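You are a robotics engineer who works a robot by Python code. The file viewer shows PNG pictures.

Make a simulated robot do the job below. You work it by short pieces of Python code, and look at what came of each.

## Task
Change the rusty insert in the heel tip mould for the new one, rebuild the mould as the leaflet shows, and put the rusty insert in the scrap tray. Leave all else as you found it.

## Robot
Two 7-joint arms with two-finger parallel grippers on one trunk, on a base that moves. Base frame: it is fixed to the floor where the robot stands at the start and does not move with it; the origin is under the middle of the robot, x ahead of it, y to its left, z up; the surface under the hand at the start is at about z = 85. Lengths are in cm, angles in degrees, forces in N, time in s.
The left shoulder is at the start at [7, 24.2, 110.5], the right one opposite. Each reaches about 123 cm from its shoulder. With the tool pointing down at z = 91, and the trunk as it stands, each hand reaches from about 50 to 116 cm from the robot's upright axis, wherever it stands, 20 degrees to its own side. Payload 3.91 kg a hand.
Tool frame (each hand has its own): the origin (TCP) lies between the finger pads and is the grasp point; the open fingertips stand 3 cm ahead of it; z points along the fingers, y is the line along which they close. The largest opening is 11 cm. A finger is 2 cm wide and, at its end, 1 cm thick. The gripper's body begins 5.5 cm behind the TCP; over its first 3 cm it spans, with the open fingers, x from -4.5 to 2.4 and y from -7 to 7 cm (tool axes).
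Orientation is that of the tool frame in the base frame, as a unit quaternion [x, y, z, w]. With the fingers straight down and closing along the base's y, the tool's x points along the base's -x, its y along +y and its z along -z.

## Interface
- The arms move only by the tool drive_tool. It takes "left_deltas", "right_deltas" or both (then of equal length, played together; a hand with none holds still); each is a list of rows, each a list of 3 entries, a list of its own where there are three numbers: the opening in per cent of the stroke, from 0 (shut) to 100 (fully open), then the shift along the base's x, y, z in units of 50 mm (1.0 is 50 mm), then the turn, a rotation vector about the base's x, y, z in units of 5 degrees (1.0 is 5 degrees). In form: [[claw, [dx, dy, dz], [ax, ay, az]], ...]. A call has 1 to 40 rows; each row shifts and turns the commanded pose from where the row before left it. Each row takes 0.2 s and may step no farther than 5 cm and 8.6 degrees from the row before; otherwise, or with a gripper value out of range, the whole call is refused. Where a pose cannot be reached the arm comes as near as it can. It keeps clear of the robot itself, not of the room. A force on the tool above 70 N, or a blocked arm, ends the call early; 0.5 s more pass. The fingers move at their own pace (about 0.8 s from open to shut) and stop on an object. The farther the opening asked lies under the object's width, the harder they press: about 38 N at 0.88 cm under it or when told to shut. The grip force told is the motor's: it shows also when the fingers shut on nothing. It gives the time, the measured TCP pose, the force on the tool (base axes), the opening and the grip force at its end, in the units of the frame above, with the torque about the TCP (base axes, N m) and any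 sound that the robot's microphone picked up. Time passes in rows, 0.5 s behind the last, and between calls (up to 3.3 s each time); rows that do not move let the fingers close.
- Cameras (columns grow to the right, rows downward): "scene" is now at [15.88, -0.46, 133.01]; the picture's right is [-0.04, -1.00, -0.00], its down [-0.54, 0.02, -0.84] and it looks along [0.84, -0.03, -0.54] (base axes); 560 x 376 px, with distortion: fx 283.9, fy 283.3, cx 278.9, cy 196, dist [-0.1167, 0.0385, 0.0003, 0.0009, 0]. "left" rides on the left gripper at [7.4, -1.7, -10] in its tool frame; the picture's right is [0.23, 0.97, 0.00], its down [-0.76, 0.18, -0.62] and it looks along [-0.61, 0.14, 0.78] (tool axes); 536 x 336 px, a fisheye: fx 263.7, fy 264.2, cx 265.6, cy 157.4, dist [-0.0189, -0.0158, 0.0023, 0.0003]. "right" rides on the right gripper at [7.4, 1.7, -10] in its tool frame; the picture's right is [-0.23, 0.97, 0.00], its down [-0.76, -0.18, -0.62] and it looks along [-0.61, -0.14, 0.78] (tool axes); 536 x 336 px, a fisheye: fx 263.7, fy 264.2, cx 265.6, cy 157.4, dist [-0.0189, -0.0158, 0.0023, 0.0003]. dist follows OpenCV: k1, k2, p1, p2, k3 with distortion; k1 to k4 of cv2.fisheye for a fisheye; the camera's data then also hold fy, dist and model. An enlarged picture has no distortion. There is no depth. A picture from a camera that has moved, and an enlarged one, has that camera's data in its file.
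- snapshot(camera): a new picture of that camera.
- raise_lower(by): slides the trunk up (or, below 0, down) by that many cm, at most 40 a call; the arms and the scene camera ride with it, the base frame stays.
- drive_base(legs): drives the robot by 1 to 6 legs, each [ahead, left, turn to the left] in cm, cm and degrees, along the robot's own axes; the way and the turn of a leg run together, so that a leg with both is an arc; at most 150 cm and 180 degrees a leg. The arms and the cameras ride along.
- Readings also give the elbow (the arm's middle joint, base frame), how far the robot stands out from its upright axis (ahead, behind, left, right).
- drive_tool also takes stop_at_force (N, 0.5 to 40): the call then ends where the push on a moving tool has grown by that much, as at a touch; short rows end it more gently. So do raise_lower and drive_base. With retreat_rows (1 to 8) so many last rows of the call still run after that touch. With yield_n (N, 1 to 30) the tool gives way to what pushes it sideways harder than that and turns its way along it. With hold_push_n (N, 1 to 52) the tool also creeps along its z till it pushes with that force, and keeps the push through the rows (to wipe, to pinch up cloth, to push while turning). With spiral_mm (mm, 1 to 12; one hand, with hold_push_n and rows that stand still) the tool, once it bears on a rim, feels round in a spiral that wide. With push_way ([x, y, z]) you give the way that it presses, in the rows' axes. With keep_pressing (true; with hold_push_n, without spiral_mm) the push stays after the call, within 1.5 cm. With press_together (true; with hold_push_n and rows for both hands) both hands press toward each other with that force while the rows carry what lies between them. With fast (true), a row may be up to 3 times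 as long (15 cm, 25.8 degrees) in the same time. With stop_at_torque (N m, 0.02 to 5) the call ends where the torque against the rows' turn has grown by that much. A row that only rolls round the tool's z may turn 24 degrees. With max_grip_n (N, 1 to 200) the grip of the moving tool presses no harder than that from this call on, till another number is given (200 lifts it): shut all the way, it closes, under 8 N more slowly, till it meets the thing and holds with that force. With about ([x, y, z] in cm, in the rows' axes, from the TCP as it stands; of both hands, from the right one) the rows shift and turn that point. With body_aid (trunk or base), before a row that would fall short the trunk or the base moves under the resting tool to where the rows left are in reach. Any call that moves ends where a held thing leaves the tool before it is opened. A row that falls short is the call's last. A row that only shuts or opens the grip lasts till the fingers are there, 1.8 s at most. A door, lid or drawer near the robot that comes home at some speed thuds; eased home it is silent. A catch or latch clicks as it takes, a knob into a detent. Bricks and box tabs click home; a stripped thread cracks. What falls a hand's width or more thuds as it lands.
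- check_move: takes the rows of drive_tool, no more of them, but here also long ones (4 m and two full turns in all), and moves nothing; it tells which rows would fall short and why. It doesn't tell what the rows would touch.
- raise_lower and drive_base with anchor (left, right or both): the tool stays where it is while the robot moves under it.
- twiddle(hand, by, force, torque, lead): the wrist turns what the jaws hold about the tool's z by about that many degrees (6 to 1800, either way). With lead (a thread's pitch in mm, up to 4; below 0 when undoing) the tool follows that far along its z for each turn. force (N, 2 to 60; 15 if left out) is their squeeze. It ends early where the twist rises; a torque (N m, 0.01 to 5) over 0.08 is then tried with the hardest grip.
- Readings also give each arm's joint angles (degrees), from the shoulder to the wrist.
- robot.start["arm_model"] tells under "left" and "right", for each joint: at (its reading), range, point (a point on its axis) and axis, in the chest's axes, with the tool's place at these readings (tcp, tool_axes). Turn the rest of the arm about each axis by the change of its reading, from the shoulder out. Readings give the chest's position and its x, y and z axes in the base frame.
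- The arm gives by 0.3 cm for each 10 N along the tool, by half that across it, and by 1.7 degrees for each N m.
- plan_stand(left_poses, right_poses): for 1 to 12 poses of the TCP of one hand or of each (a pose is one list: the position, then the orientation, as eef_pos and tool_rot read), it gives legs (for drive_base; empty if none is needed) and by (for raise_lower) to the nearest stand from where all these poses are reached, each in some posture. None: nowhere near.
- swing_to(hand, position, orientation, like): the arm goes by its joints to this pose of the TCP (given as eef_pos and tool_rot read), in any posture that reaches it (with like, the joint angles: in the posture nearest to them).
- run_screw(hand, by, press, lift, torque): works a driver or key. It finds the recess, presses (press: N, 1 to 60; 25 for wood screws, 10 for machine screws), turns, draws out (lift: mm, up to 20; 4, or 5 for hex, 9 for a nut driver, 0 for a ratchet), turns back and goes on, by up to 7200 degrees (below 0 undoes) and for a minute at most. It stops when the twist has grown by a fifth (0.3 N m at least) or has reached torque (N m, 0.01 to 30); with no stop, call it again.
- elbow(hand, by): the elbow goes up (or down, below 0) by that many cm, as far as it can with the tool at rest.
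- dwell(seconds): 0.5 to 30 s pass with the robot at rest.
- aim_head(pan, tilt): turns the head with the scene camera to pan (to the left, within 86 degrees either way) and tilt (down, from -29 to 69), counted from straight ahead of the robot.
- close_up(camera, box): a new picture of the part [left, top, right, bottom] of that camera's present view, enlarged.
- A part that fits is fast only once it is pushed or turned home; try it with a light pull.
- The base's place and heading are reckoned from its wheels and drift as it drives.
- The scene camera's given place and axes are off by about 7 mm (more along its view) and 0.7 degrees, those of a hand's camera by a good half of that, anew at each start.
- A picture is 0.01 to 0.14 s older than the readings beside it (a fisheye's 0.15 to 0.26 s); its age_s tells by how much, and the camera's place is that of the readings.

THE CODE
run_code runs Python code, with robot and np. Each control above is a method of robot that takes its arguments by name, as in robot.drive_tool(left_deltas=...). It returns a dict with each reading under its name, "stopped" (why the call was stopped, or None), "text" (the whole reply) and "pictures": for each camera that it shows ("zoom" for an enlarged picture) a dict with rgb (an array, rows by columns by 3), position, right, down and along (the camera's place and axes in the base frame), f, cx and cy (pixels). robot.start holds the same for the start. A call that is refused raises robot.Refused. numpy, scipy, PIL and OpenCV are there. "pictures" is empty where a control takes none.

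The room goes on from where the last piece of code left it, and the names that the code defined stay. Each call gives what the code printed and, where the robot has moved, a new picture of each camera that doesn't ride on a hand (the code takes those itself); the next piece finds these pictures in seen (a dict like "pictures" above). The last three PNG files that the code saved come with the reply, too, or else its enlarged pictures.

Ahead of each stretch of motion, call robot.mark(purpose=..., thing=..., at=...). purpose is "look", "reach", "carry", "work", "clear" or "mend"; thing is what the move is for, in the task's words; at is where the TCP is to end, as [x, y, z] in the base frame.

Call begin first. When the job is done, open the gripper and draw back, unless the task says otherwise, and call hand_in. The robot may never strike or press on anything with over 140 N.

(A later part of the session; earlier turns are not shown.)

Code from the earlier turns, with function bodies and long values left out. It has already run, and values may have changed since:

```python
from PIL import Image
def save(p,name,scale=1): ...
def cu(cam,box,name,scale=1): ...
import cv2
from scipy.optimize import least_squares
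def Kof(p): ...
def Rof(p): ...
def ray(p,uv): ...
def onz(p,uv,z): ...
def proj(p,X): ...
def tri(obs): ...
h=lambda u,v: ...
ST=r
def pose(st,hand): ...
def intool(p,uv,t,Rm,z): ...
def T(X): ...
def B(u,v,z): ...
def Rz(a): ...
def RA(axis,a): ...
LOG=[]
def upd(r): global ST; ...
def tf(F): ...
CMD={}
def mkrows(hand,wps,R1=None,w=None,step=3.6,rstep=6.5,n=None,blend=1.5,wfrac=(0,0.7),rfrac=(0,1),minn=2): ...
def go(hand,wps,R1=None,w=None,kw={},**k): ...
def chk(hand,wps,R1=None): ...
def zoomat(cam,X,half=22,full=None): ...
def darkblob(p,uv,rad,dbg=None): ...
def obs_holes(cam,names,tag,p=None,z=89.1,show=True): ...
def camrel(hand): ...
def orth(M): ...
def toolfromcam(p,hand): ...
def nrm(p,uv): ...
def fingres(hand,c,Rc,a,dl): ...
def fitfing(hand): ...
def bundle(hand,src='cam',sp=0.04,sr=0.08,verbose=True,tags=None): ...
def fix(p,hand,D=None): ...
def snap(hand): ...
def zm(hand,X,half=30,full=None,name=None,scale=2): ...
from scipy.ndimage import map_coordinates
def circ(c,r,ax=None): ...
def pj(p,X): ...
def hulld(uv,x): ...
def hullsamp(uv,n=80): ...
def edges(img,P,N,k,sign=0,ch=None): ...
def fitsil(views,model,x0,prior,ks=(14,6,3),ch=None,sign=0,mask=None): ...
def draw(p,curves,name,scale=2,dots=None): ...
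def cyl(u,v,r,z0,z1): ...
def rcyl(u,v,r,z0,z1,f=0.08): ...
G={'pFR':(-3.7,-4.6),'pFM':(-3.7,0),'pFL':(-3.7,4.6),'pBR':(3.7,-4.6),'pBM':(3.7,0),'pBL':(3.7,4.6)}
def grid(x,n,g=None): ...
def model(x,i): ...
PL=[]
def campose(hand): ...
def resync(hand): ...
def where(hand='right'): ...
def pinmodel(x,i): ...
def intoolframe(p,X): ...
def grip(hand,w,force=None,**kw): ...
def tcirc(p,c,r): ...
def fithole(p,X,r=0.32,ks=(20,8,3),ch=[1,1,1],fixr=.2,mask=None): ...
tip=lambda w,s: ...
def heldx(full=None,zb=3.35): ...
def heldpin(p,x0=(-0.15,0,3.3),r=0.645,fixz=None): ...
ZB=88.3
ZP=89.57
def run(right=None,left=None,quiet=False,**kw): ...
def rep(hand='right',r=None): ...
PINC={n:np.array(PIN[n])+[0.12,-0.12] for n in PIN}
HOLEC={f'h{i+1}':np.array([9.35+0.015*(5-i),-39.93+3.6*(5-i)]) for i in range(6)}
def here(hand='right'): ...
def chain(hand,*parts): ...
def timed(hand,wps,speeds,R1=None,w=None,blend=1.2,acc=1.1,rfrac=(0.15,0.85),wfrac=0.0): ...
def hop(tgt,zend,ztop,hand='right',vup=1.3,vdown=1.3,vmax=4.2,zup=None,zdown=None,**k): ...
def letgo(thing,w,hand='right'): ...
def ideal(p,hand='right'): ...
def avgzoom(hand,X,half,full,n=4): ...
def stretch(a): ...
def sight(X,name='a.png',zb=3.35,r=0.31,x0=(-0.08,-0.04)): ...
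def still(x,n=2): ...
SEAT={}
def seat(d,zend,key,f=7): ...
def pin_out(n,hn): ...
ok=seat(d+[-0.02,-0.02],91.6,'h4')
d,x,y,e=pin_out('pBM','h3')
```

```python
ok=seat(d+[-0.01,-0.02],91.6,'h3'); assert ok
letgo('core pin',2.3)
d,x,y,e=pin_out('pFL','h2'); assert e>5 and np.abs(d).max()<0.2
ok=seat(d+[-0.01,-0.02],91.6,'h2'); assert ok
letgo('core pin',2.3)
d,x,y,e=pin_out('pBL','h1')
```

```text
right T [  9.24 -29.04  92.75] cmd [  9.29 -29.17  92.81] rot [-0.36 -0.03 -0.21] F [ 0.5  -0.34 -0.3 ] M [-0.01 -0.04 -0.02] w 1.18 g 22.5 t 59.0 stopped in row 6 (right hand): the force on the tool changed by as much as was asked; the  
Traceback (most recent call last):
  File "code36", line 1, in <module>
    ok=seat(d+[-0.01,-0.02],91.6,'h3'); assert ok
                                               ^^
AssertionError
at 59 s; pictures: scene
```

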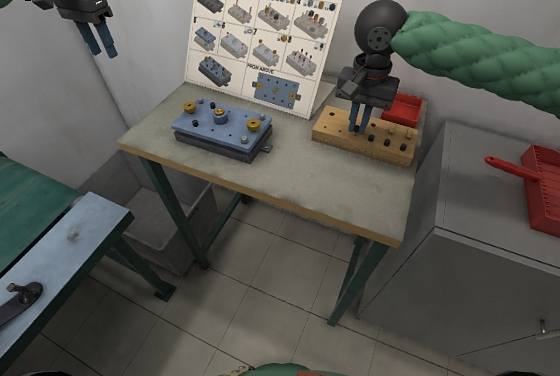

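```python
def peek(z=4.2,half=24,sh=16):
    full=snap('right'); t,Rm=full['tool']; p=avgzoom('right',t+Rm@[0,0,z],half,full); p['rgb']=stretch(p['rgb']); save(p,'a.png',2)
    save(zoomat('scene',t+Rm@[0,0,z],sh),'b.png',2); return p
p=peek()
```

```text
at 59 s; pictures: a.png, b.png
```

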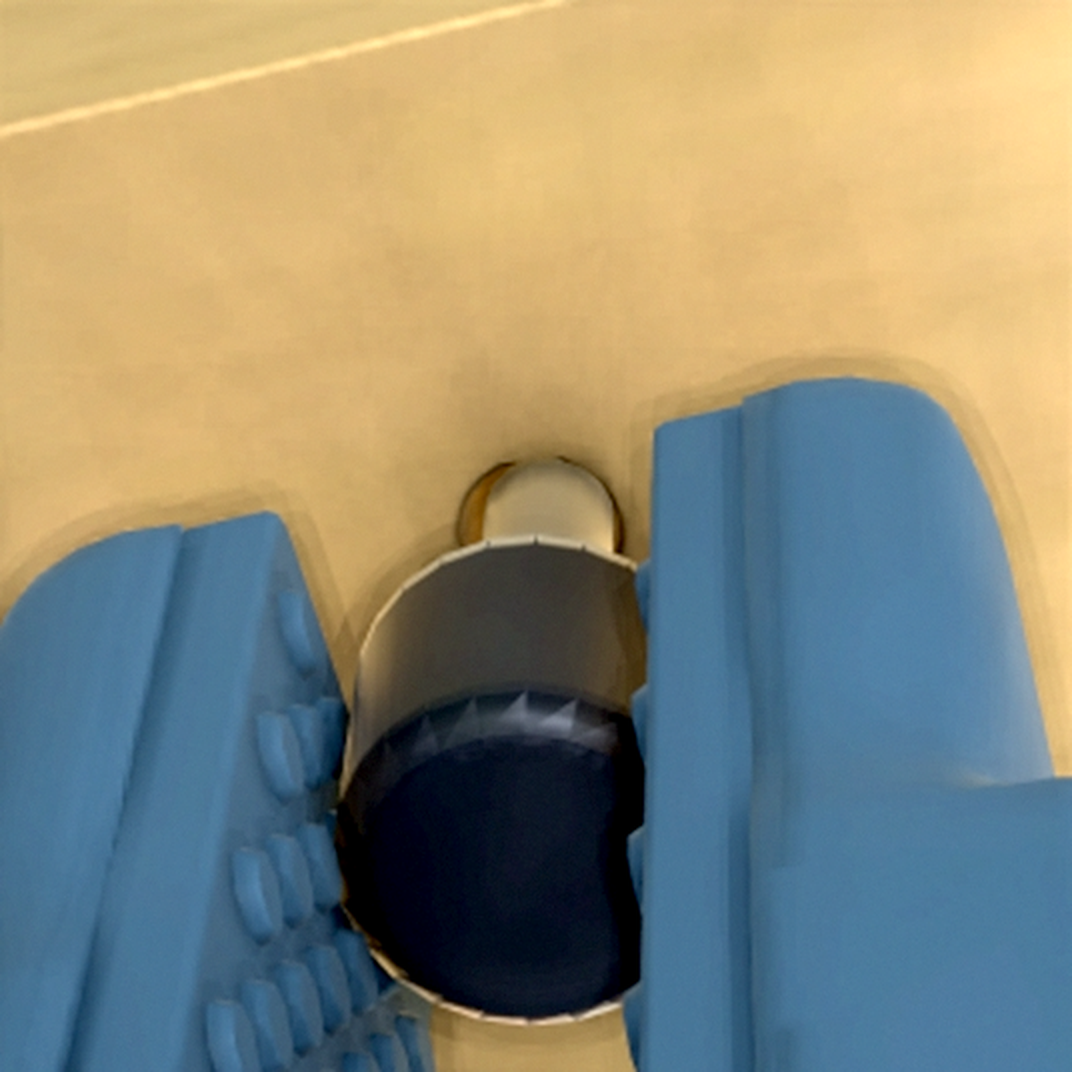

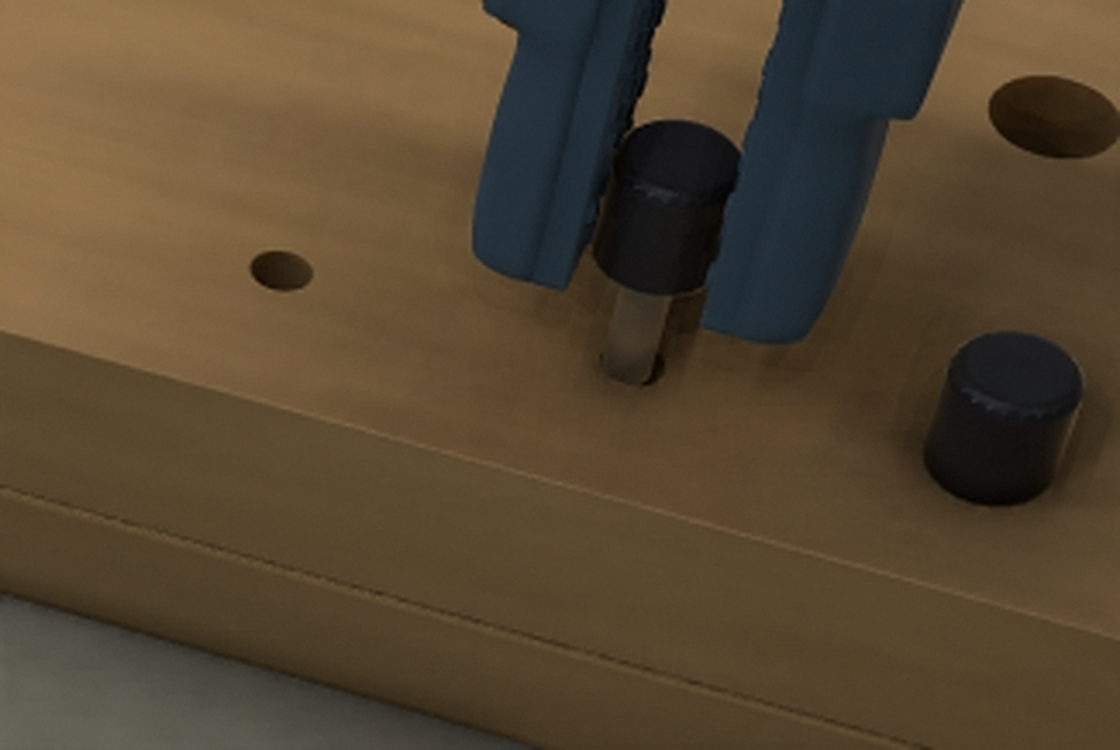

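```python
def ideal(p,hand='right'):
    t,Rm=p['tool']; q=dict(p); tn=CMD[hand][0].copy()
    q['position']=p['position']+tn-t; q['tool']=(tn,Rm); return q
ok=seat(np.array([0.07,-0.02]),91.6,'h3'); assert ok
letgo('core pin',2.3)
HOLEC['h2']+=[0.06,-0.06];HOLEC['h1']+=[0.06,-0.06]
d,x,y,e=pin_out('pFL','h2'); assert e>5 and np.abs(d).max()<0.2
ok=seat(d+[0.01,-0.02],91.6,'h2'); assert ok
letgo('core pin',2.3)
d,x,y,e=pin_out('pBL','h1')
```

```text
right T [  9.24 -29.08  91.77] cmd [  9.36 -29.19  91.6 ] rot [-0.36 -0.03 -0.21] F [-0.77 -3.55  1.  ] M [-0.11 -0.   -0.02] w 1.18 g 23.0 t 60.1  
right T [  9.18 -28.96  91.75] cmd [  9.36 -29.19  91.6 ] rot [-0.18 -0.45 -0.21] F [ 0.42  0.15 -0.2 ] M [ 0.01 -0.01 -0.01] w 2.29 g 0.0 t 61.0  
right T [-3.15  5.11 92.85] cmd [-3.16  5.05 92.9 ] rot [-0.11 -0.04 -0.32] F [ 0.06  0.5  -0.3 ] M [ 0.05 -0.02  0.01] w 1.16 g 22.5 t 66.1  
right T [  9.33 -25.53  94.4 ] cmd [  9.39 -25.59  94.4 ] rot [-0.36 -0.03 -0.32] F [0.  0.  0.9] M [-0.01 -0.04  0.01] w 1.16 g 22.3 t 70.0  
  tip [ 0.02 -0.02] 6.9 hole [  9.32 -25.67] 15.8 shift [-0.05 -0.03] z 94.4
right T [  9.25 -25.26  93.06] cmd [  9.35 -25.64  93.08] rot [-0.36 -0.03 -0.32] F [0.77 0.51 0.6 ] M [ 0.04 -0.01 -0.02] w 1.16 g 22.5 t 71.7 stopped in row 6 (right hand): the force on the tool changed by as much as was asked; the  
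Traceback (most recent call last):
  File "code38", line 8, in <module>
    ok=seat(d+[0.01,-0.02],91.6,'h2'); assert ok
                                              ^^
AssertionError
at 72 s; pictures: scene, a.png
```

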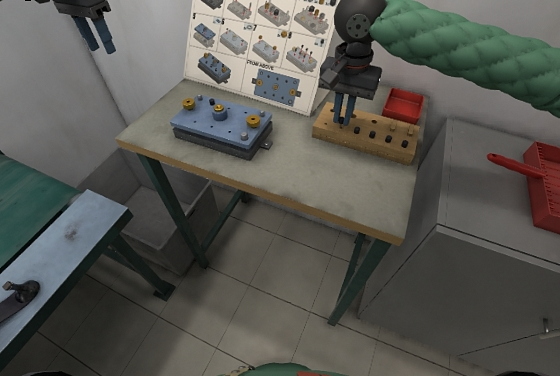

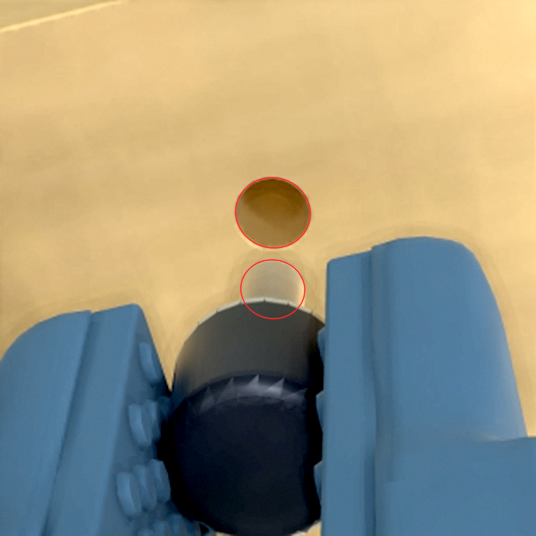

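```python
p=peek()
```

```text
at 72 s; pictures: a.png, b.png
```

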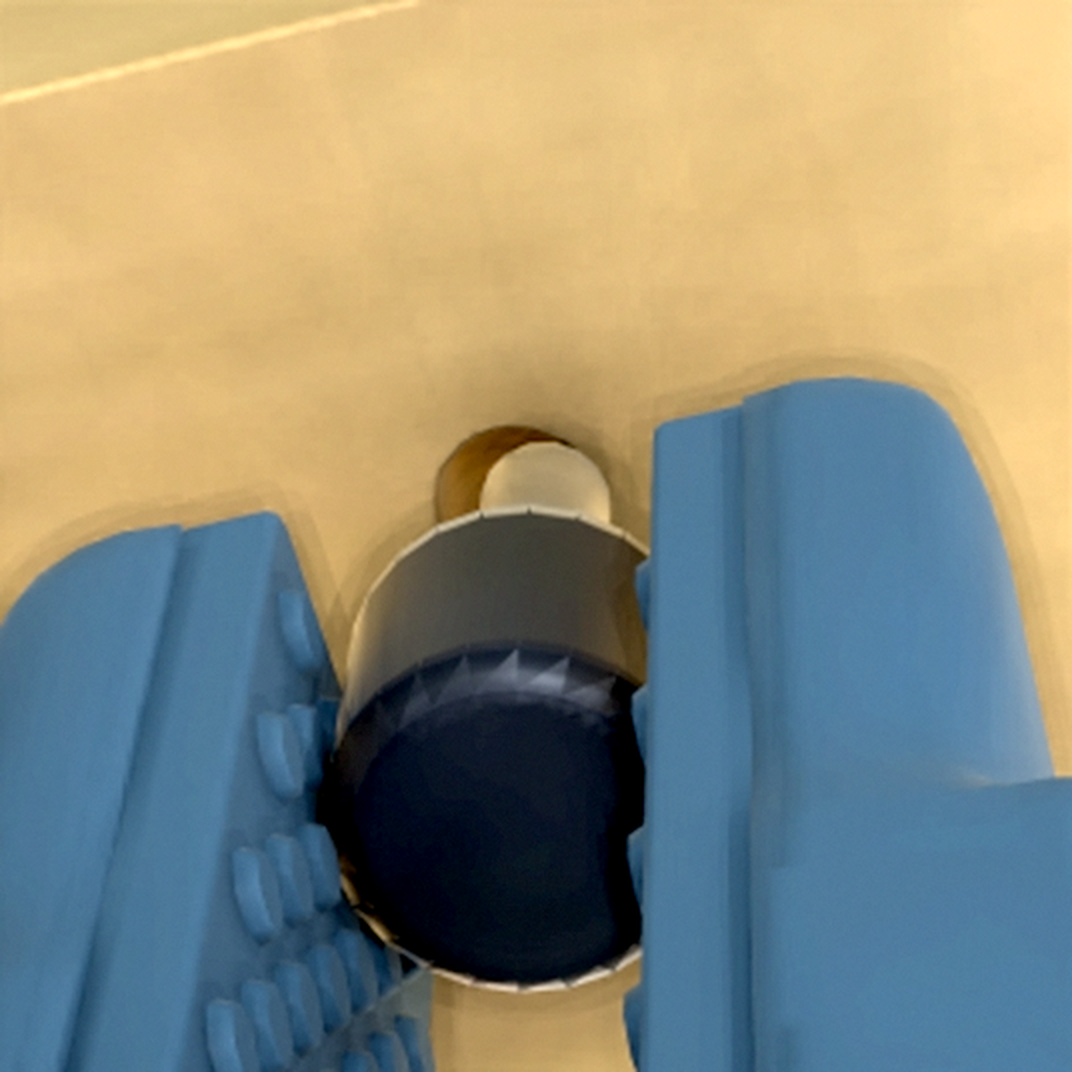

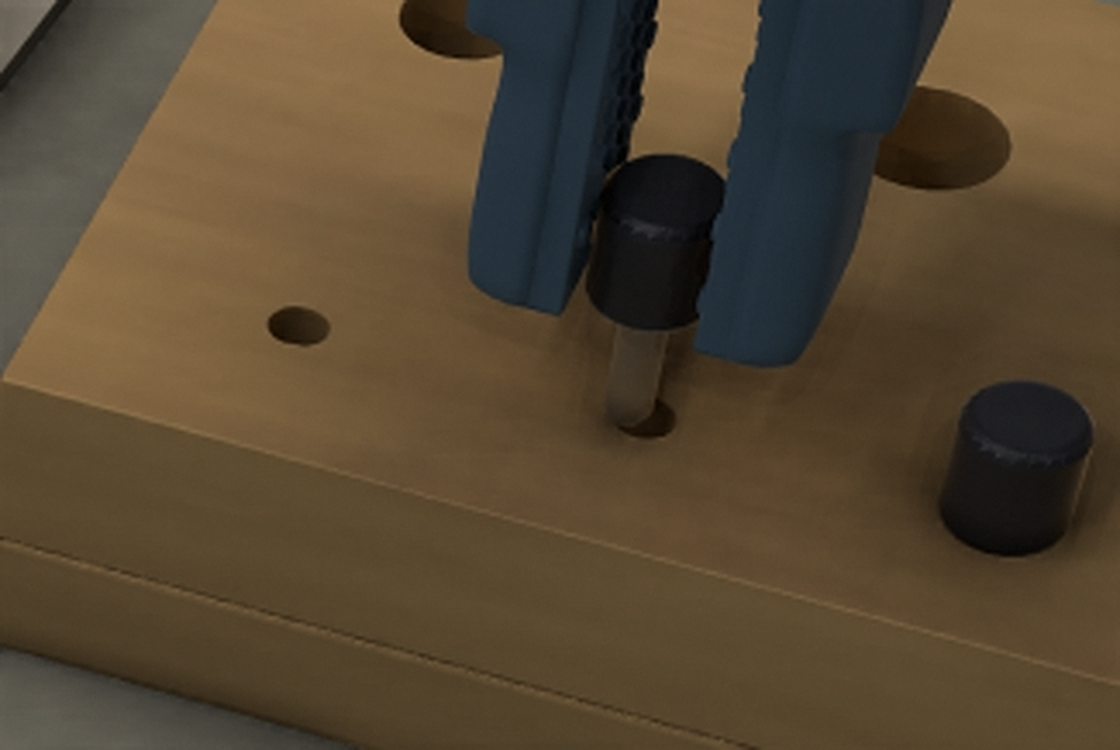

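```python
def seat(d,zend,key,f=10,lead=0.5):
    tg=here()[:2]+d
    r=run(right=timed('right',[B(*tg,here()[2]-lead),B(*tg,zend)],[0.4,0.5],blend=0.2 if lead>0.2 else 0.03),stop_at_force=f)
    SEAT[key]=here().copy(); return here()[2]<zend+0.25
ok=seat(np.array([0.0,-0.12]),91.6,'h2',lead=-0.05); assert ok
letgo('core pin',2.3)
def pin_out(n,hn):
    robot.mark(purpose='reach',thing='core pin',at=B(*PINC[n],92.9).tolist())
    r=run(right=hop(PINC[n],92.9,97.5),quiet=True); assert not r['stopped']
    grip('right',0,25); assert 1.05<ST['right_width']<1.35
    tg=HOLEC[hn]+[-0.08,0]
    robot.mark(purpose='carry',thing='core pin',at=B(*tg,91.6).tolist())
    r=run(right=still(hop(tg,94.4,98.3,zup=96.0,zdown=96.8,vup=1.0,vdown=1.0),4)); assert not r['stopped']
    return sight(B(*HOLEC[hn],ZB))
HOLEC['h1']+=[0,-0.1]
d,x,y,e=pin_out('pBL','h1')
```

```text
right T [  9.3  -25.5   91.65] cmd [  9.35 -25.76  91.6 ] rot [-0.32 -0.13 -0.32] F [2.1  0.89 0.5 ] M [ 0.03 -0.1   0.01] w 1.16 g 22.5 t 72.9  
right T [  9.17 -25.53  91.62] cmd [  9.35 -25.76  91.6 ] rot [-0.32 -0.13 -0.32] F [ 0.27  0.43 -0.4 ] M [-0.01  0.01  0.01] w 2.28 g 0.1 t 73.7  
right T [ 4.16  5.23 92.64] cmd [ 4.24  5.03 92.9 ] rot [-0.32 -0.13 -0.32] F [-0.77 -0.51  2.1 ] M [ 0.06  0.   -0.02] w 1.17 g 22.0 t 78.5  
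right T [  9.26 -21.77  94.34] cmd [  9.41 -22.09  94.4 ] rot [-0.32 -0.13 -0.32] F [-0.14 -0.29  0.5 ] M [-0.01 -0.01  0.01] w 1.17 g 22.4 t 82.6  
  tip [-0.12 -0.02] 7.3 hole [  9.51 -22.18] 16.2 shift [-0.03 -0.04] z 94.4
at 83 s; pictures: scene, a.png
```

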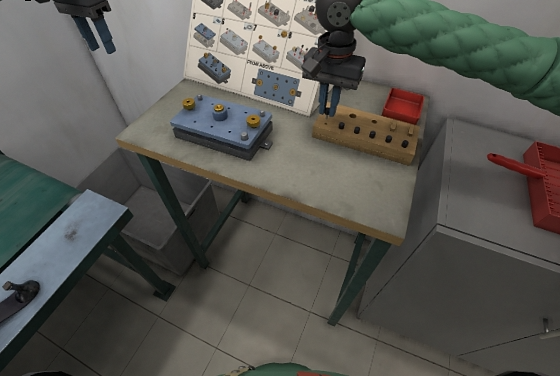

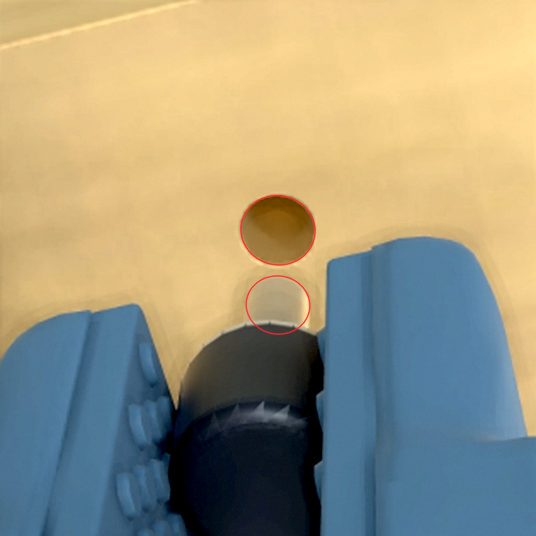

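```python
ok=seat(d+[0.03,-0.03],91.6,'h1'); assert ok
letgo('core pin',2.3); where()
print(SEAT)
print(np.array([[*(a-c),*(b-c)] for _,a,b,c in PL]))
print([ (round(T(l['right_eef_pos'])[1],2)) for l in LOG[-8:]])
```

```text
right T [  9.29 -22.01  91.48] cmd [  9.41 -22.16  91.6 ] rot [-0.06 -0.15 -0.21] F [0.15 3.04 1.4 ] M [0.08 0.   0.03] w 1.17 g 22.1 t 84.4  
right T [  9.28 -22.15  91.42] cmd [  9.41 -22.16  91.6 ] rot [-0.21 -0.09 -0.21] F [ 0.48  0.79 -0.2 ] M [ 0.   -0.01  0.01] w 2.26 g 0.2 t 85.2  
  cam [  9.36 -22.09  91.43] [-0.2  -0.04 -0.4 ] cam-cmd [-0.05  0.07 -0.17] eef-cam [-0.07 -0.06 -0.01]
{'h6': array([  9.21, -39.9 ,  91.6 ]), 'h5': array([  9.27, -36.37,  91.6 ]), 'h4': array([  9.37, -32.77,  91.6 ]), 'h3': array([  9.36, -29.19,  91.6 ]), 'h2': array([  9.35, -25.76,  91.6 ]), 'h1': array([  9.41, -22.16,  91.6 ])}
[[ 0.01  0.13  0.04 -0.08  0.14 -0.04]
 [ 0.    0.04 -0.13 -0.06  0.12 -0.04]
 [ 0.08  0.02 -0.07 -0.06  0.12 -0.03]
 [ 0.07 -0.02  0.01  0.03  0.01  0.09]
 [ 0.    0.    0.    0.01  0.03  0.  ]
 [-0.    0.1  -0.05 -0.07  0.05  0.03]
 [ 0.06  0.01 -0.19 -0.04  0.16 -0.12]
 [ 0.07  0.02 -0.14 -0.03  0.18 -0.07]
 [-0.05  0.07 -0.17 -0.13  0.01 -0.18]]
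[np.float64(-25.26), np.float64(-25.5), np.float64(-25.53), np.float64(5.06), np.float64(5.23), np.float64(-21.77), np.float64(-22.01), np.float64(-22.15)]
at 85 s; pictures: scene
```

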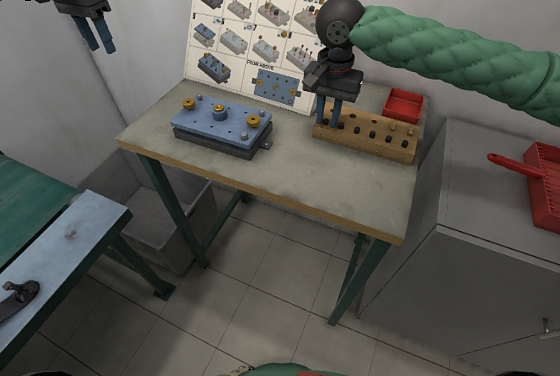

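```python
for l in LOG[4:]: print(l['time_s'],l['chest position'],l['chest axes'][2],l['chest axes'][0][1],l['robot x, y, heading'],l['head pan, tilt'],T(l['left_eef_pos']),l['right_joint angles'])
```

```text
11.9 [32.11, 7.55, 110.21] [0.0105, -0.001, 0.9999] -0.3807 [31.35, 7.63, -22.2] [-0.1, 51.9] [ -0.03  31.1  104.04] [91.7, 20.9, -81.0, 111.1, 94.6, -98.3, 114.2]
13.4 [32.13, 7.57, 110.21] [0.0106, -0.0008, 0.9999] -0.3807 [31.35, 7.63, -22.2] [-0.1, 51.9] [ -0.04  31.14 104.02] [87.4, 19.4, -84.5, 110.9, 88.5, -95.3, 115.4]
14.6 [32.09, 7.52, 110.21] [0.0103, -0.0012, 0.9999] -0.3807 [31.35, 7.63, -22.2] [-0.1, 51.9] [ -0.02  31.12 104.02] [87.4, 19.3, -84.5, 110.6, 88.8, -95.6, 115.3]
15.9 [32.01, 7.59, 109.86] [0.0106, -0.0008, 0.9999] -0.3807 [31.35, 7.63, -22.2] [-0.1, 51.9] [ -0.03  31.15 104.02] [90.6, 19.2, -82.5, 110.4, 92.7, -97.2, 115.5]
19.5 [31.93, 7.44, 110.49] [0.0082, -0.003, 1.0] -0.3809 [31.34, 7.63, -22.2] [-0.1, 51.9] [ -0.03  30.96 104.03] [84.8, 62.2, -78.7, 128.4, 91.7, -96.7, 90.1]
21.5 [31.95, 7.44, 110.49] [0.0083, -0.003, 1.0] -0.3807 [31.35, 7.63, -22.2] [-0.1, 51.9] [ -0.01  30.99 104.01] [83.1, 62.3, -79.3, 128.6, 89.7, -95.5, 90.1]
22.0 [31.93, 7.44, 110.49] [0.0082, -0.0029, 1.0] -0.3807 [31.35, 7.63, -22.2] [-0.1, 51.9] [ -0.03  30.98 104.03] [83.1, 62.3, -79.3, 128.6, 89.7, -95.5, 90.1]
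23.4 [31.92, 7.43, 110.5] [0.0081, -0.0031, 1.0] -0.3807 [31.35, 7.63, -22.2] [-0.1, 51.9] [ -0.03  30.96 104.04] [81.8, 62.3, -79.9, 128.5, 88.2, -94.6, 89.8]
24.2 [31.94, 7.44, 110.49] [0.0082, -0.003, 1.0] -0.3806 [31.35, 7.63, -22.2] [-0.1, 51.9] [ -0.03  30.98 104.03] [81.8, 62.3, -79.9, 128.5, 88.2, -94.6, 89.9]
28.4 [32.24, 7.6, 110.93] [0.0106, -0.0011, 0.9999] -0.3806 [31.35, 7.63, -22.2] [-0.1, 51.9] [ -0.    31.12 104.16] [85.5, 21.7, -83.2, 104.7, 86.6, -96.1, 106.5]
29.5 [32.23, 7.6, 110.93] [0.0106, -0.0011, 0.9999] -0.3807 [31.35, 7.63, -22.2] [-0.1, 51.9] [  0.01  31.11 104.16] [85.4, 21.8, -83.1, 104.8, 86.4, -95.9, 106.5]
33.3 [31.96, 7.49, 109.92] [0.0086, -0.0029, 1.0] -0.3809 [31.34, 7.63, -22.2] [-0.1, 51.9] [ -0.02  30.97 104.13] [84.2, 57.8, -78.4, 126.5, 90.9, -97.1, 92.5]
34.3 [31.95, 7.49, 109.92] [0.0085, -0.0029, 1.0] -0.3807 [31.35, 7.63, -22.2] [-0.1, 51.9] [ -0.04  30.99 104.13] [84.2, 57.8, -78.4, 126.5, 90.9, -97.1, 92.5]
36.1 [31.95, 7.49, 109.92] [0.0085, -0.0029, 1.0] -0.3807 [31.35, 7.63, -22.2] [-0.1, 51.9] [ -0.03  30.98 104.13] [82.1, 58.0, -79.4, 126.6, 88.4, -95.6, 92.2]
36.9 [31.95, 7.49, 109.92] [0.0085, -0.0029, 1.0] -0.3807 [31.35, 7.63, -22.2] [-0.1, 51.9] [ -0.04  30.99 104.13] [82.1, 57.9, -79.4, 126.6, 88.4, -95.6, 92.3]
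41.1 [32.12, 7.69, 110.77] [0.0106, -0.0006, 0.9999] -0.3806 [31.35, 7.63, -22.2] [-0.1, 51.9] [ -0.08  30.96 104.02] [85.4, 14.9, -83.2, 105.3, 86.6, -96.6, 114.0]
42.1 [32.13, 7.7, 110.76] [0.0107, -0.0005, 0.9999] -0.3807 [31.35, 7.63, -22.2] [-0.1, 51.9] [ -0.05  30.96 103.99] [85.4, 14.8, -83.2, 105.2, 86.7, -96.6, 113.9]
46.0 [31.91, 7.39, 109.57] [0.0088, -0.0027, 1.0] -0.3808 [31.34, 7.63, -22.2] [-0.1, 51.9] [ -0.13  31.04 104.08] [84.6, 53.6, -78.5, 124.5, 90.9, -97.6, 94.6]
47.8 [31.91, 7.39, 109.56] [0.0088, -0.0028, 1.0] -0.3806 [31.35, 7.63, -22.2] [-0.1, 51.9] [ -0.14  31.06 104.07] [82.5, 53.7, -79.5, 124.5, 88.3, -96.1, 94.3]
48.6 [31.91, 7.39, 109.56] [0.0088, -0.0027, 1.0] -0.3807 [31.35, 7.63, -22.2] [-0.1, 51.9] [ -0.14  31.06 104.08] [82.6, 53.6, -79.5, 124.5, 88.4, -96.2, 94.3]
52.6 [32.14, 7.65, 110.12] [0.0108, -0.0008, 0.9999] -0.3805 [31.35, 7.63, -22.2] [-0.1, 51.9] [ -0.06  31.13 104.1 ] [86.1, 17.0, -82.8, 99.1, 86.7, -96.4, 105.7]
53.6 [32.14, 7.65, 110.11] [0.0108, -0.0007, 0.9999] -0.3807 [31.35, 7.63, -22.2] [-0.1, 51.9] [ -0.03  31.13 104.08] [86.1, 17.0, -82.8, 99.0, 86.8, -96.4, 105.6]
57.3 [31.96, 7.44, 111.56] [0.009, -0.0026, 1.0] -0.3808 [31.34, 7.63, -22.2] [-0.1, 51.9] [ -0.02  31.1  104.1 ] [81.5, 49.2, -77.3, 122.1, 88.2, -98.2, 96.2]
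59.0 [31.97, 7.44, 111.56] [0.0091, -0.0026, 1.0] -0.3807 [31.35, 7.63, -22.2] [-0.1, 51.9] [ -0.03  31.12 104.1 ] [80.4, 49.3, -77.8, 122.2, 86.9, -97.5, 96.1]
60.1 [31.94, 7.42, 111.56] [0.0088, -0.0028, 1.0] -0.3807 [31.34, 7.63, -22.2] [-0.1, 51.9] [ -0.02  31.   104.21] [79.7, 49.2, -78.2, 122.1, 86.0, -97.1, 96.0]
61.0 [31.96, 7.44, 111.56] [0.009, -0.0026, 1.0] -0.3806 [31.35, 7.63, -22.2] [-0.1, 51.9] [ -0.03  31.01 104.22] [79.7, 49.2, -78.2, 122.3, 85.5, -97.0, 96.1]
65.1 [32.13, 7.54, 110.9] [0.011, -0.0003, 0.9999] -0.3806 [31.35, 7.63, -22.2] [-0.1, 51.9] [ -0.05  31.04 104.21] [84.2, 10.3, -81.8, 99.5, 84.8, -97.9, 112.5]
66.1 [32.13, 7.54, 110.91] [0.011, -0.0003, 0.9999] -0.3807 [31.35, 7.63, -22.2] [-0.1, 51.9] [ -0.03  31.03 104.21] [84.2, 10.2, -81.8, 99.3, 85.0, -98.0, 112.4]
70.0 [31.9, 7.41, 110.52] [0.0094, -0.0024, 1.0] -0.3808 [31.34, 7.63, -22.2] [-0.1, 51.9] [ -0.03  31.01 104.21] [82.1, 44.8, -76.6, 119.5, 88.5, -99.6, 97.9]
71.7 [31.9, 7.42, 110.52] [0.0094, -0.0023, 1.0] -0.3807 [31.35, 7.63, -22.2] [-0.1, 51.9] [ -0.05  31.04 104.21] [81.1, 44.8, -77.0, 119.5, 87.3, -99.0, 97.8]
72.9 [31.93, 7.39, 110.52] [0.0096, -0.0026, 1.0] -0.3807 [31.35, 7.63, -22.2] [-0.1, 51.9] [ -0.02  31.03 104.19] [80.0, 45.2, -77.4, 119.8, 85.9, -98.2, 97.6]
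73.7 [31.89, 7.41, 110.52] [0.0093, -0.0024, 1.0] -0.3807 [31.34, 7.63, -22.2] [-0.1, 51.9] [ -0.03  31.02 104.21] [80.0, 45.2, -77.4, 119.9, 85.9, -98.2, 97.7]
77.5 [32.12, 7.63, 110.32] [0.0112, -0.0005, 0.9999] -0.3805 [31.35, 7.63, -22.2] [-0.1, 51.9] [ -0.04  31.05 104.21] [84.4, 12.1, -80.7, 93.4, 84.2, -98.4, 104.6]
78.5 [32.1, 7.64, 110.32] [0.0111, -0.0004, 0.9999] -0.3807 [31.35, 7.63, -22.2] [-0.1, 51.9] [ -0.03  31.04 104.19] [84.3, 12.0, -80.7, 93.2, 84.3, -98.4, 104.5]
82.6 [32.01, 7.54, 110.6] [0.0096, -0.0022, 1.0] -0.3807 [31.35, 7.63, -22.2] [-0.1, 51.9] [ -0.03  31.02 104.2 ] [82.2, 40.8, -76.8, 116.8, 87.7, -100.0, 99.1]
84.4 [32.03, 7.58, 110.6] [0.0098, -0.0019, 1.0] -0.3806 [31.35, 7.63, -22.2] [-0.1, 51.9] [ -0.05  31.04 104.2 ] [80.2, 41.3, -77.7, 117.0, 85.5, -98.4, 98.6]
85.2 [32.01, 7.54, 110.6] [0.0096, -0.0022, 1.0] -0.3808 [31.34, 7.63, -22.2] [-0.1, 51.9] [ -0.02  31.03 104.2 ] [80.2, 41.3, -77.7, 117.1, 85.5, -98.4, 98.7]
at 85 s; pictures: none, as the robot has not moved
```

```python
MC=np.array([0.5,0.42])
robot.mark(purpose='reach',thing='right thumb nut',at=B(0.5,-8.2,93.4).tolist())
run(right=still(hop([0.5,-8.2],96.6,97.8,w=3.9,wfrac=0.25),3)); where()
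full=snap('right'); p=ideal(zm('right',B(0.5,-8.2,91.2),38,full,'a.png')); PN=p
save(zoomat('scene',B(0.5,-8.2,91.2),16),'b.png',2)
```

```text
right T [ 0.35 -8.   96.41] cmd [ 0.5 -8.2 96.6] rot [-0.21 -0.09 -0.21] F [-0.08  0.21  1.1 ] M [ 0.01  0.   -0.02] w 3.87 g 0.0 t 88.3  
  cam [ 0.52 -8.14 96.41] [-0.28 -0.08 -0.32] cam-cmd [ 0.02  0.06 -0.19] eef-cam [-0.17  0.15  0.  ]
at 88 s; pictures: scene, a.png, b.png
```

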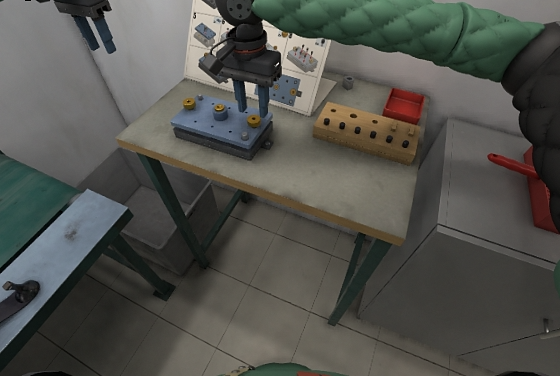

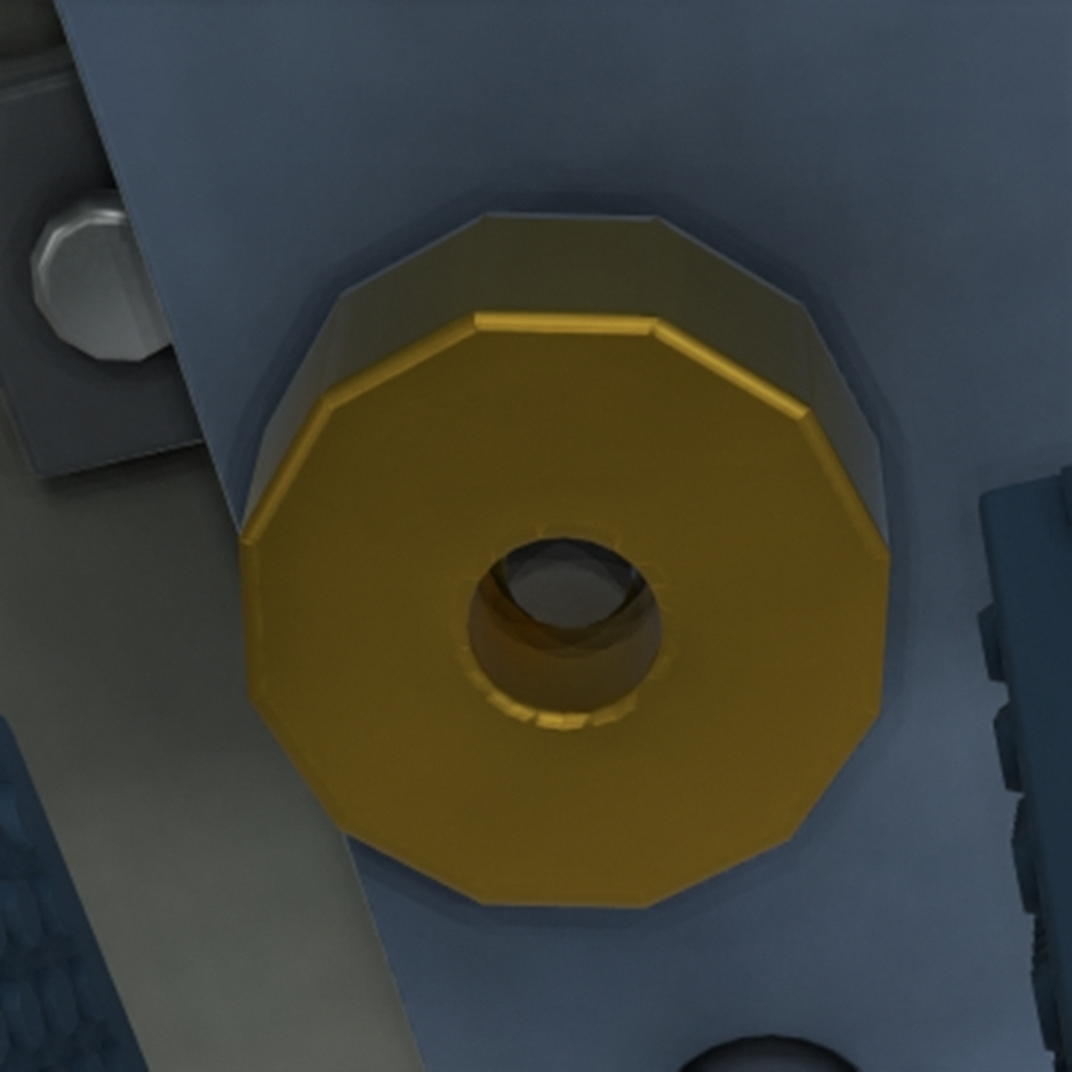

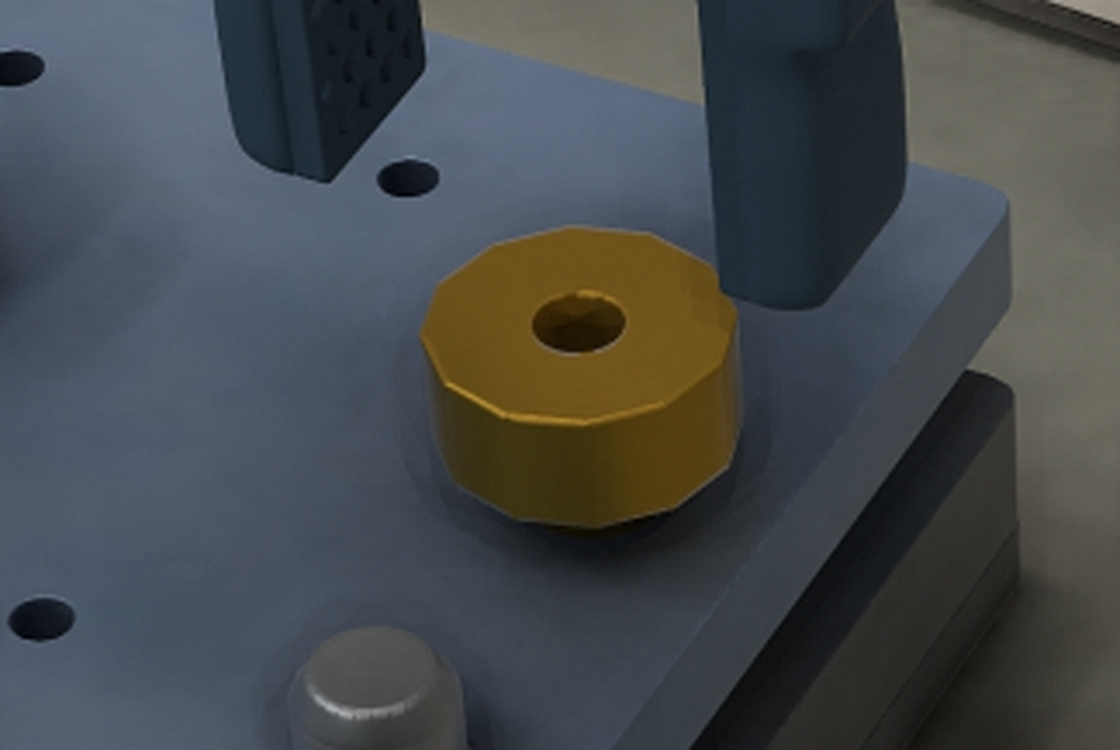

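```python
def edgemaps(p):
    g=cv2.GaussianBlur(p['rgb'].astype(np.float32),(0,0),1.2); return cv2.Sobel(g,cv2.CV_32F,1,0),cv2.Sobel(g,cv2.CV_32F,0,1)
def curvescore(p,gm,C,sel=None):
    uv=pj(p,C); n=np.roll(uv,-1,0)-np.roll(uv,1,0); n=np.c_[n[:,1],-n[:,0]]; n/=np.linalg.norm(n,axis=1)[:,None]
    n*=np.sign(((uv-uv.mean(0))*n).sum(1))[:,None]; k=np.ones(len(uv),bool) if sel is None else sel(uv,n)
    if k.sum()<15: return 0
    s=np.stack([map_coordinates(gm[0][...,c],[uv[k,1],uv[k,0]],order=1)*n[k,0]+map_coordinates(gm[1][...,c],[uv[k,1],uv[k,0]],order=1)*n[k,1] for c in range(3)],1)
    return np.sqrt(np.linalg.norm(s,axis=1)).mean()
def findcirc(p,c,z,r,rng=0.4,sel=None):
    gm=edgemaps(p); c=tuple(c)
    for st,rg in ((0.025,rng),(0.005,0.025)):
        cand=[(c[0]+a,c[1]+b) for a in np.arange(-rg,rg+1e-6,st) for b in np.arange(-rg,rg+1e-6,st)]
        sc=[curvescore(p,gm,circ(B(q[0],q[1],z),r)[::2],sel) for q in cand]; c=cand[int(np.argmax(sc))]
    return np.array(c),max(sc)/np.median(sc[0:1]+[curvescore(p,gm,circ(B(c[0]+a,c[1]+b,z),r)[::2],sel) for a in(-.2,.2) for b in(-.2,.2)])
def platepose(hand='right',names=None,mc=None,z=None,show='c.png',thr=1.6):
    """the plate's middle and top in the commanded frame of this hand, from the empty pin holes"""
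    mc=MC if mc is None else mc; z=z or ZP
    full=ideal(snap(hand),hand); ob=[]; tiles=[]
    for n in names or G:
        X=B(*(mc+G[n]),z); uv=proj(full,X)
        if not(15<uv[0]<520 and 5<uv[1]<215): continue
        p=ideal(fix(zoomat(hand,X,22,full),hand),hand); c,q=findcirc(p,mc+G[n],z,0.31)
        im=p['rgb'].copy(); cv2.polylines(im,[np.round(pj(p,circ(B(*c,z),.31))).astype(np.int32)],True,(255,0,0) if q>thr else (255,255,0),1); tiles.append(cv2.resize(im,(268,268)))
        if q>thr: ob.append((n,p,pj(p,B(*c,z))))
    def f(x):
        return np.concatenate([(pj(p,B(*grid([x[0],x[1],x[3]],n),x[2]))-uv)/p['f']*1000 for n,p,uv in ob]+[[(x[3]+0.0)/0.5,(x[2]-z)/1.0]])
    s=least_squares(f,[*mc,z,0],loss='soft_l1')
    if show: Image.fromarray(np.hstack(tiles)).save(show)
    print('  plate',s.x,[o[0] for o in ob],'res',np.abs(s.fun[:-2]).max().round(2)); return s.x
pp=platepose()
cs=[(474,313),(657,318),(810,411),(889,553),(882,714),(792,839),(647,908),(482,904),(341,829),(248,696),(240,541),(323,401)]
for z in (91.5,91.7,91.9):
    P=T(onz(PN,[h(*c) for c in cs],z)); c=P.mean(0); print(z,c,np.linalg.norm(P-c,axis=1).mean(), np.degrees(np.arctan2(P[:,1]-c[1],P[:,0]-c[0]))%30)
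```

```text
plate [ 0.5   0.44 90.01 -0.27] ['pFR', 'pFM', 'pFL', 'pBR', 'pBM', 'pBL'] res 22.59
91.5 [ 0.71 -8.24 91.5 ] 1.5521041459192129 [29.87 29.86 29.67  0.34 29.58  0.03 29.85 29.42 29.83 29.24 29.81 29.9 ]
91.7 [ 0.62 -8.21 91.7 ] 1.5309791126408452 [29.87 29.86 29.67  0.34 29.58  0.03 29.85 29.42 29.83 29.24 29.81 29.9 ]
91.9 [ 0.52 -8.18 91.9 ] 1.5098540793624735 [29.87 29.86 29.67  0.34 29.58  0.03 29.85 29.42 29.83 29.24 29.81 29.9 ]
at 88 s; pictures: c.png
```

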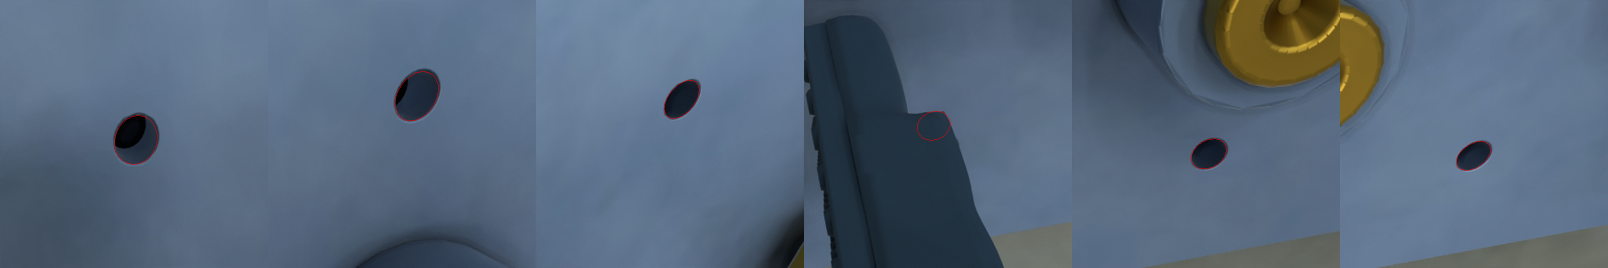

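```python
def platepose(hand='right',names=None,mc=None,z=None,show='c.png',thr=1.6,r=0.325):
    mc=MC if mc is None else mc; z=z or ZP
    full=ideal(snap(hand),hand); ob=[]; tiles=[]
    for n in names or G:
        X=B(*(mc+G[n]),z); uv=proj(full,X)
        if not(15<uv[0]<520 and 5<uv[1]<215): continue
        p=ideal(fix(zoomat(hand,X,22,full),hand),hand); c,q=findcirc(p,mc+G[n],z,r)
        im=p['rgb'].copy(); cv2.polylines(im,[np.round(pj(p,circ(B(*c,z),r))).astype(np.int32)],True,(255,0,0) if q>thr else (255,255,0),1); tiles.append(cv2.resize(im,(268,268)))
        if q>thr: ob.append((n,p,pj(p,B(*c,z))))
    while True:
        f=lambda x:np.concatenate([(pj(p,B(*grid([x[0],x[1],x[3]],n),x[2]))-uv)/p['f']*1000 for n,p,uv in ob]+[[(x[3]+0.2)/0.5,(x[2]-z)/1.0]])
        s=least_squares(f,[*mc,z,0],loss='soft_l1'); e=np.abs(s.fun[:-2]).reshape(-1,2).max(1)
        if e.max()<4 or len(ob)<=3: break
        ob.pop(int(e.argmax()))
    if show: Image.fromarray(np.hstack(tiles)).save(show)
    print('  plate',s.x,[o[0] for o in ob],'res',e); return s.x
pp=platepose(z=89.9)
nutc=grid([pp[0],pp[1],pp[3]],None,(0,-8.6)); print(nutc)
```

```text
plate [ 0.5   0.44 90.01 -0.25] ['pFR', 'pFM', 'pFL', 'pBM', 'pBL'] res [0.32 0.26 0.38 0.26 0.44]
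(np.float64(0.46071381081069035), np.float64(-8.155669999385037))
at 88 s; pictures: c.png
```

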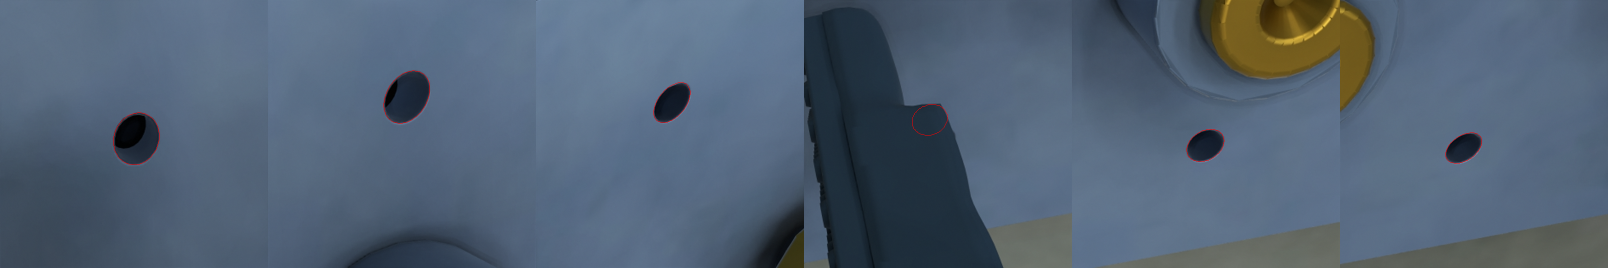

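```python
ZP=90.0; MC=pp[:2].copy()
NR=np.array(nutc)
run(right=timed('right',[B(*NR,95.6),B(*NR,93.7)],[1.2,1.0],R1=Rz(-15)@CMD['right'][1],rfrac=(0,0.6),blend=0.4),max_grip_n=200)
robot.mark(purpose='work',thing='right thumb nut',at=B(*NR,93.9).tolist())
r=upd(robot.twiddle(hand='right',by=-720,force=20,torque=1.0,lead=-1.25)); rep(); print(r['text'][-700:])
where()
p=peek(2.5,50,16)
```

```text
right T [ 0.2  -8.12 93.58] cmd [ 0.46 -8.16 93.7 ] rot [  0.     0.   -15.24] F [-0.36  0.35 -0.1 ] M [ 0.04  0.02 -0.03] w 3.87 g 0.0 t 89.6  
right T [ 0.28 -8.09 93.78] cmd [ 0.46 -8.16 93.7 ] rot [ -0.31  -0.13 164.35] F [ 1.2  -0.05  0.  ] M [0.01 0.   0.01] w 4.44 g 0.2 t 137.4  ['fingers rolled: -720.0', 'strokes: 5']
6.5, 14.1]
left_elbow: [92.8, 56.07, 109.78]
right_eef_pos: [93.02, -11.36, 93.78]
right_tool_rot: [0.858, -0.514, 0.002, 0.0]
right_wrist_force: [0.8, -0.9, 0.0]
right_mean force: [0.14, 0.42, -0.17]
right_ft_torque: [0.01, -0.01, 0.01]
right_width: 4.44
right_grip_force: 0.2
right_joint angles: [77.4, 23.1, -72.7, 112.5, 82.7, -105.5, -54.1]
right_elbow: [67.78, -53.21, 100.45]
trunk travel left (down, up): [-54.9, 39.1]
robot x, y, heading: [31.35, 7.63, -22.2]
stands out: [86.5, 27.0, 77.5, 50.2]
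chest position: [32.0, 7.51, 110.58]
chest axes: [[0.9246, -0.3807, -0.0101], [0.3807, 0.9247, -0.0029], [0.0104, -0.0012, 0.9999]]
head pan, tilt: [-0.1, 51.9]
fingers rolled: -720.0
strokes: 5
  cam [ 0.52 -8.14 93.75] [ -0.56  -0.16 164.37] cam-cmd [0.06 0.01 0.05] eef-cam [-0.24  0.06  0.03]
at 137 s; pictures: scene, a.png, b.png
```

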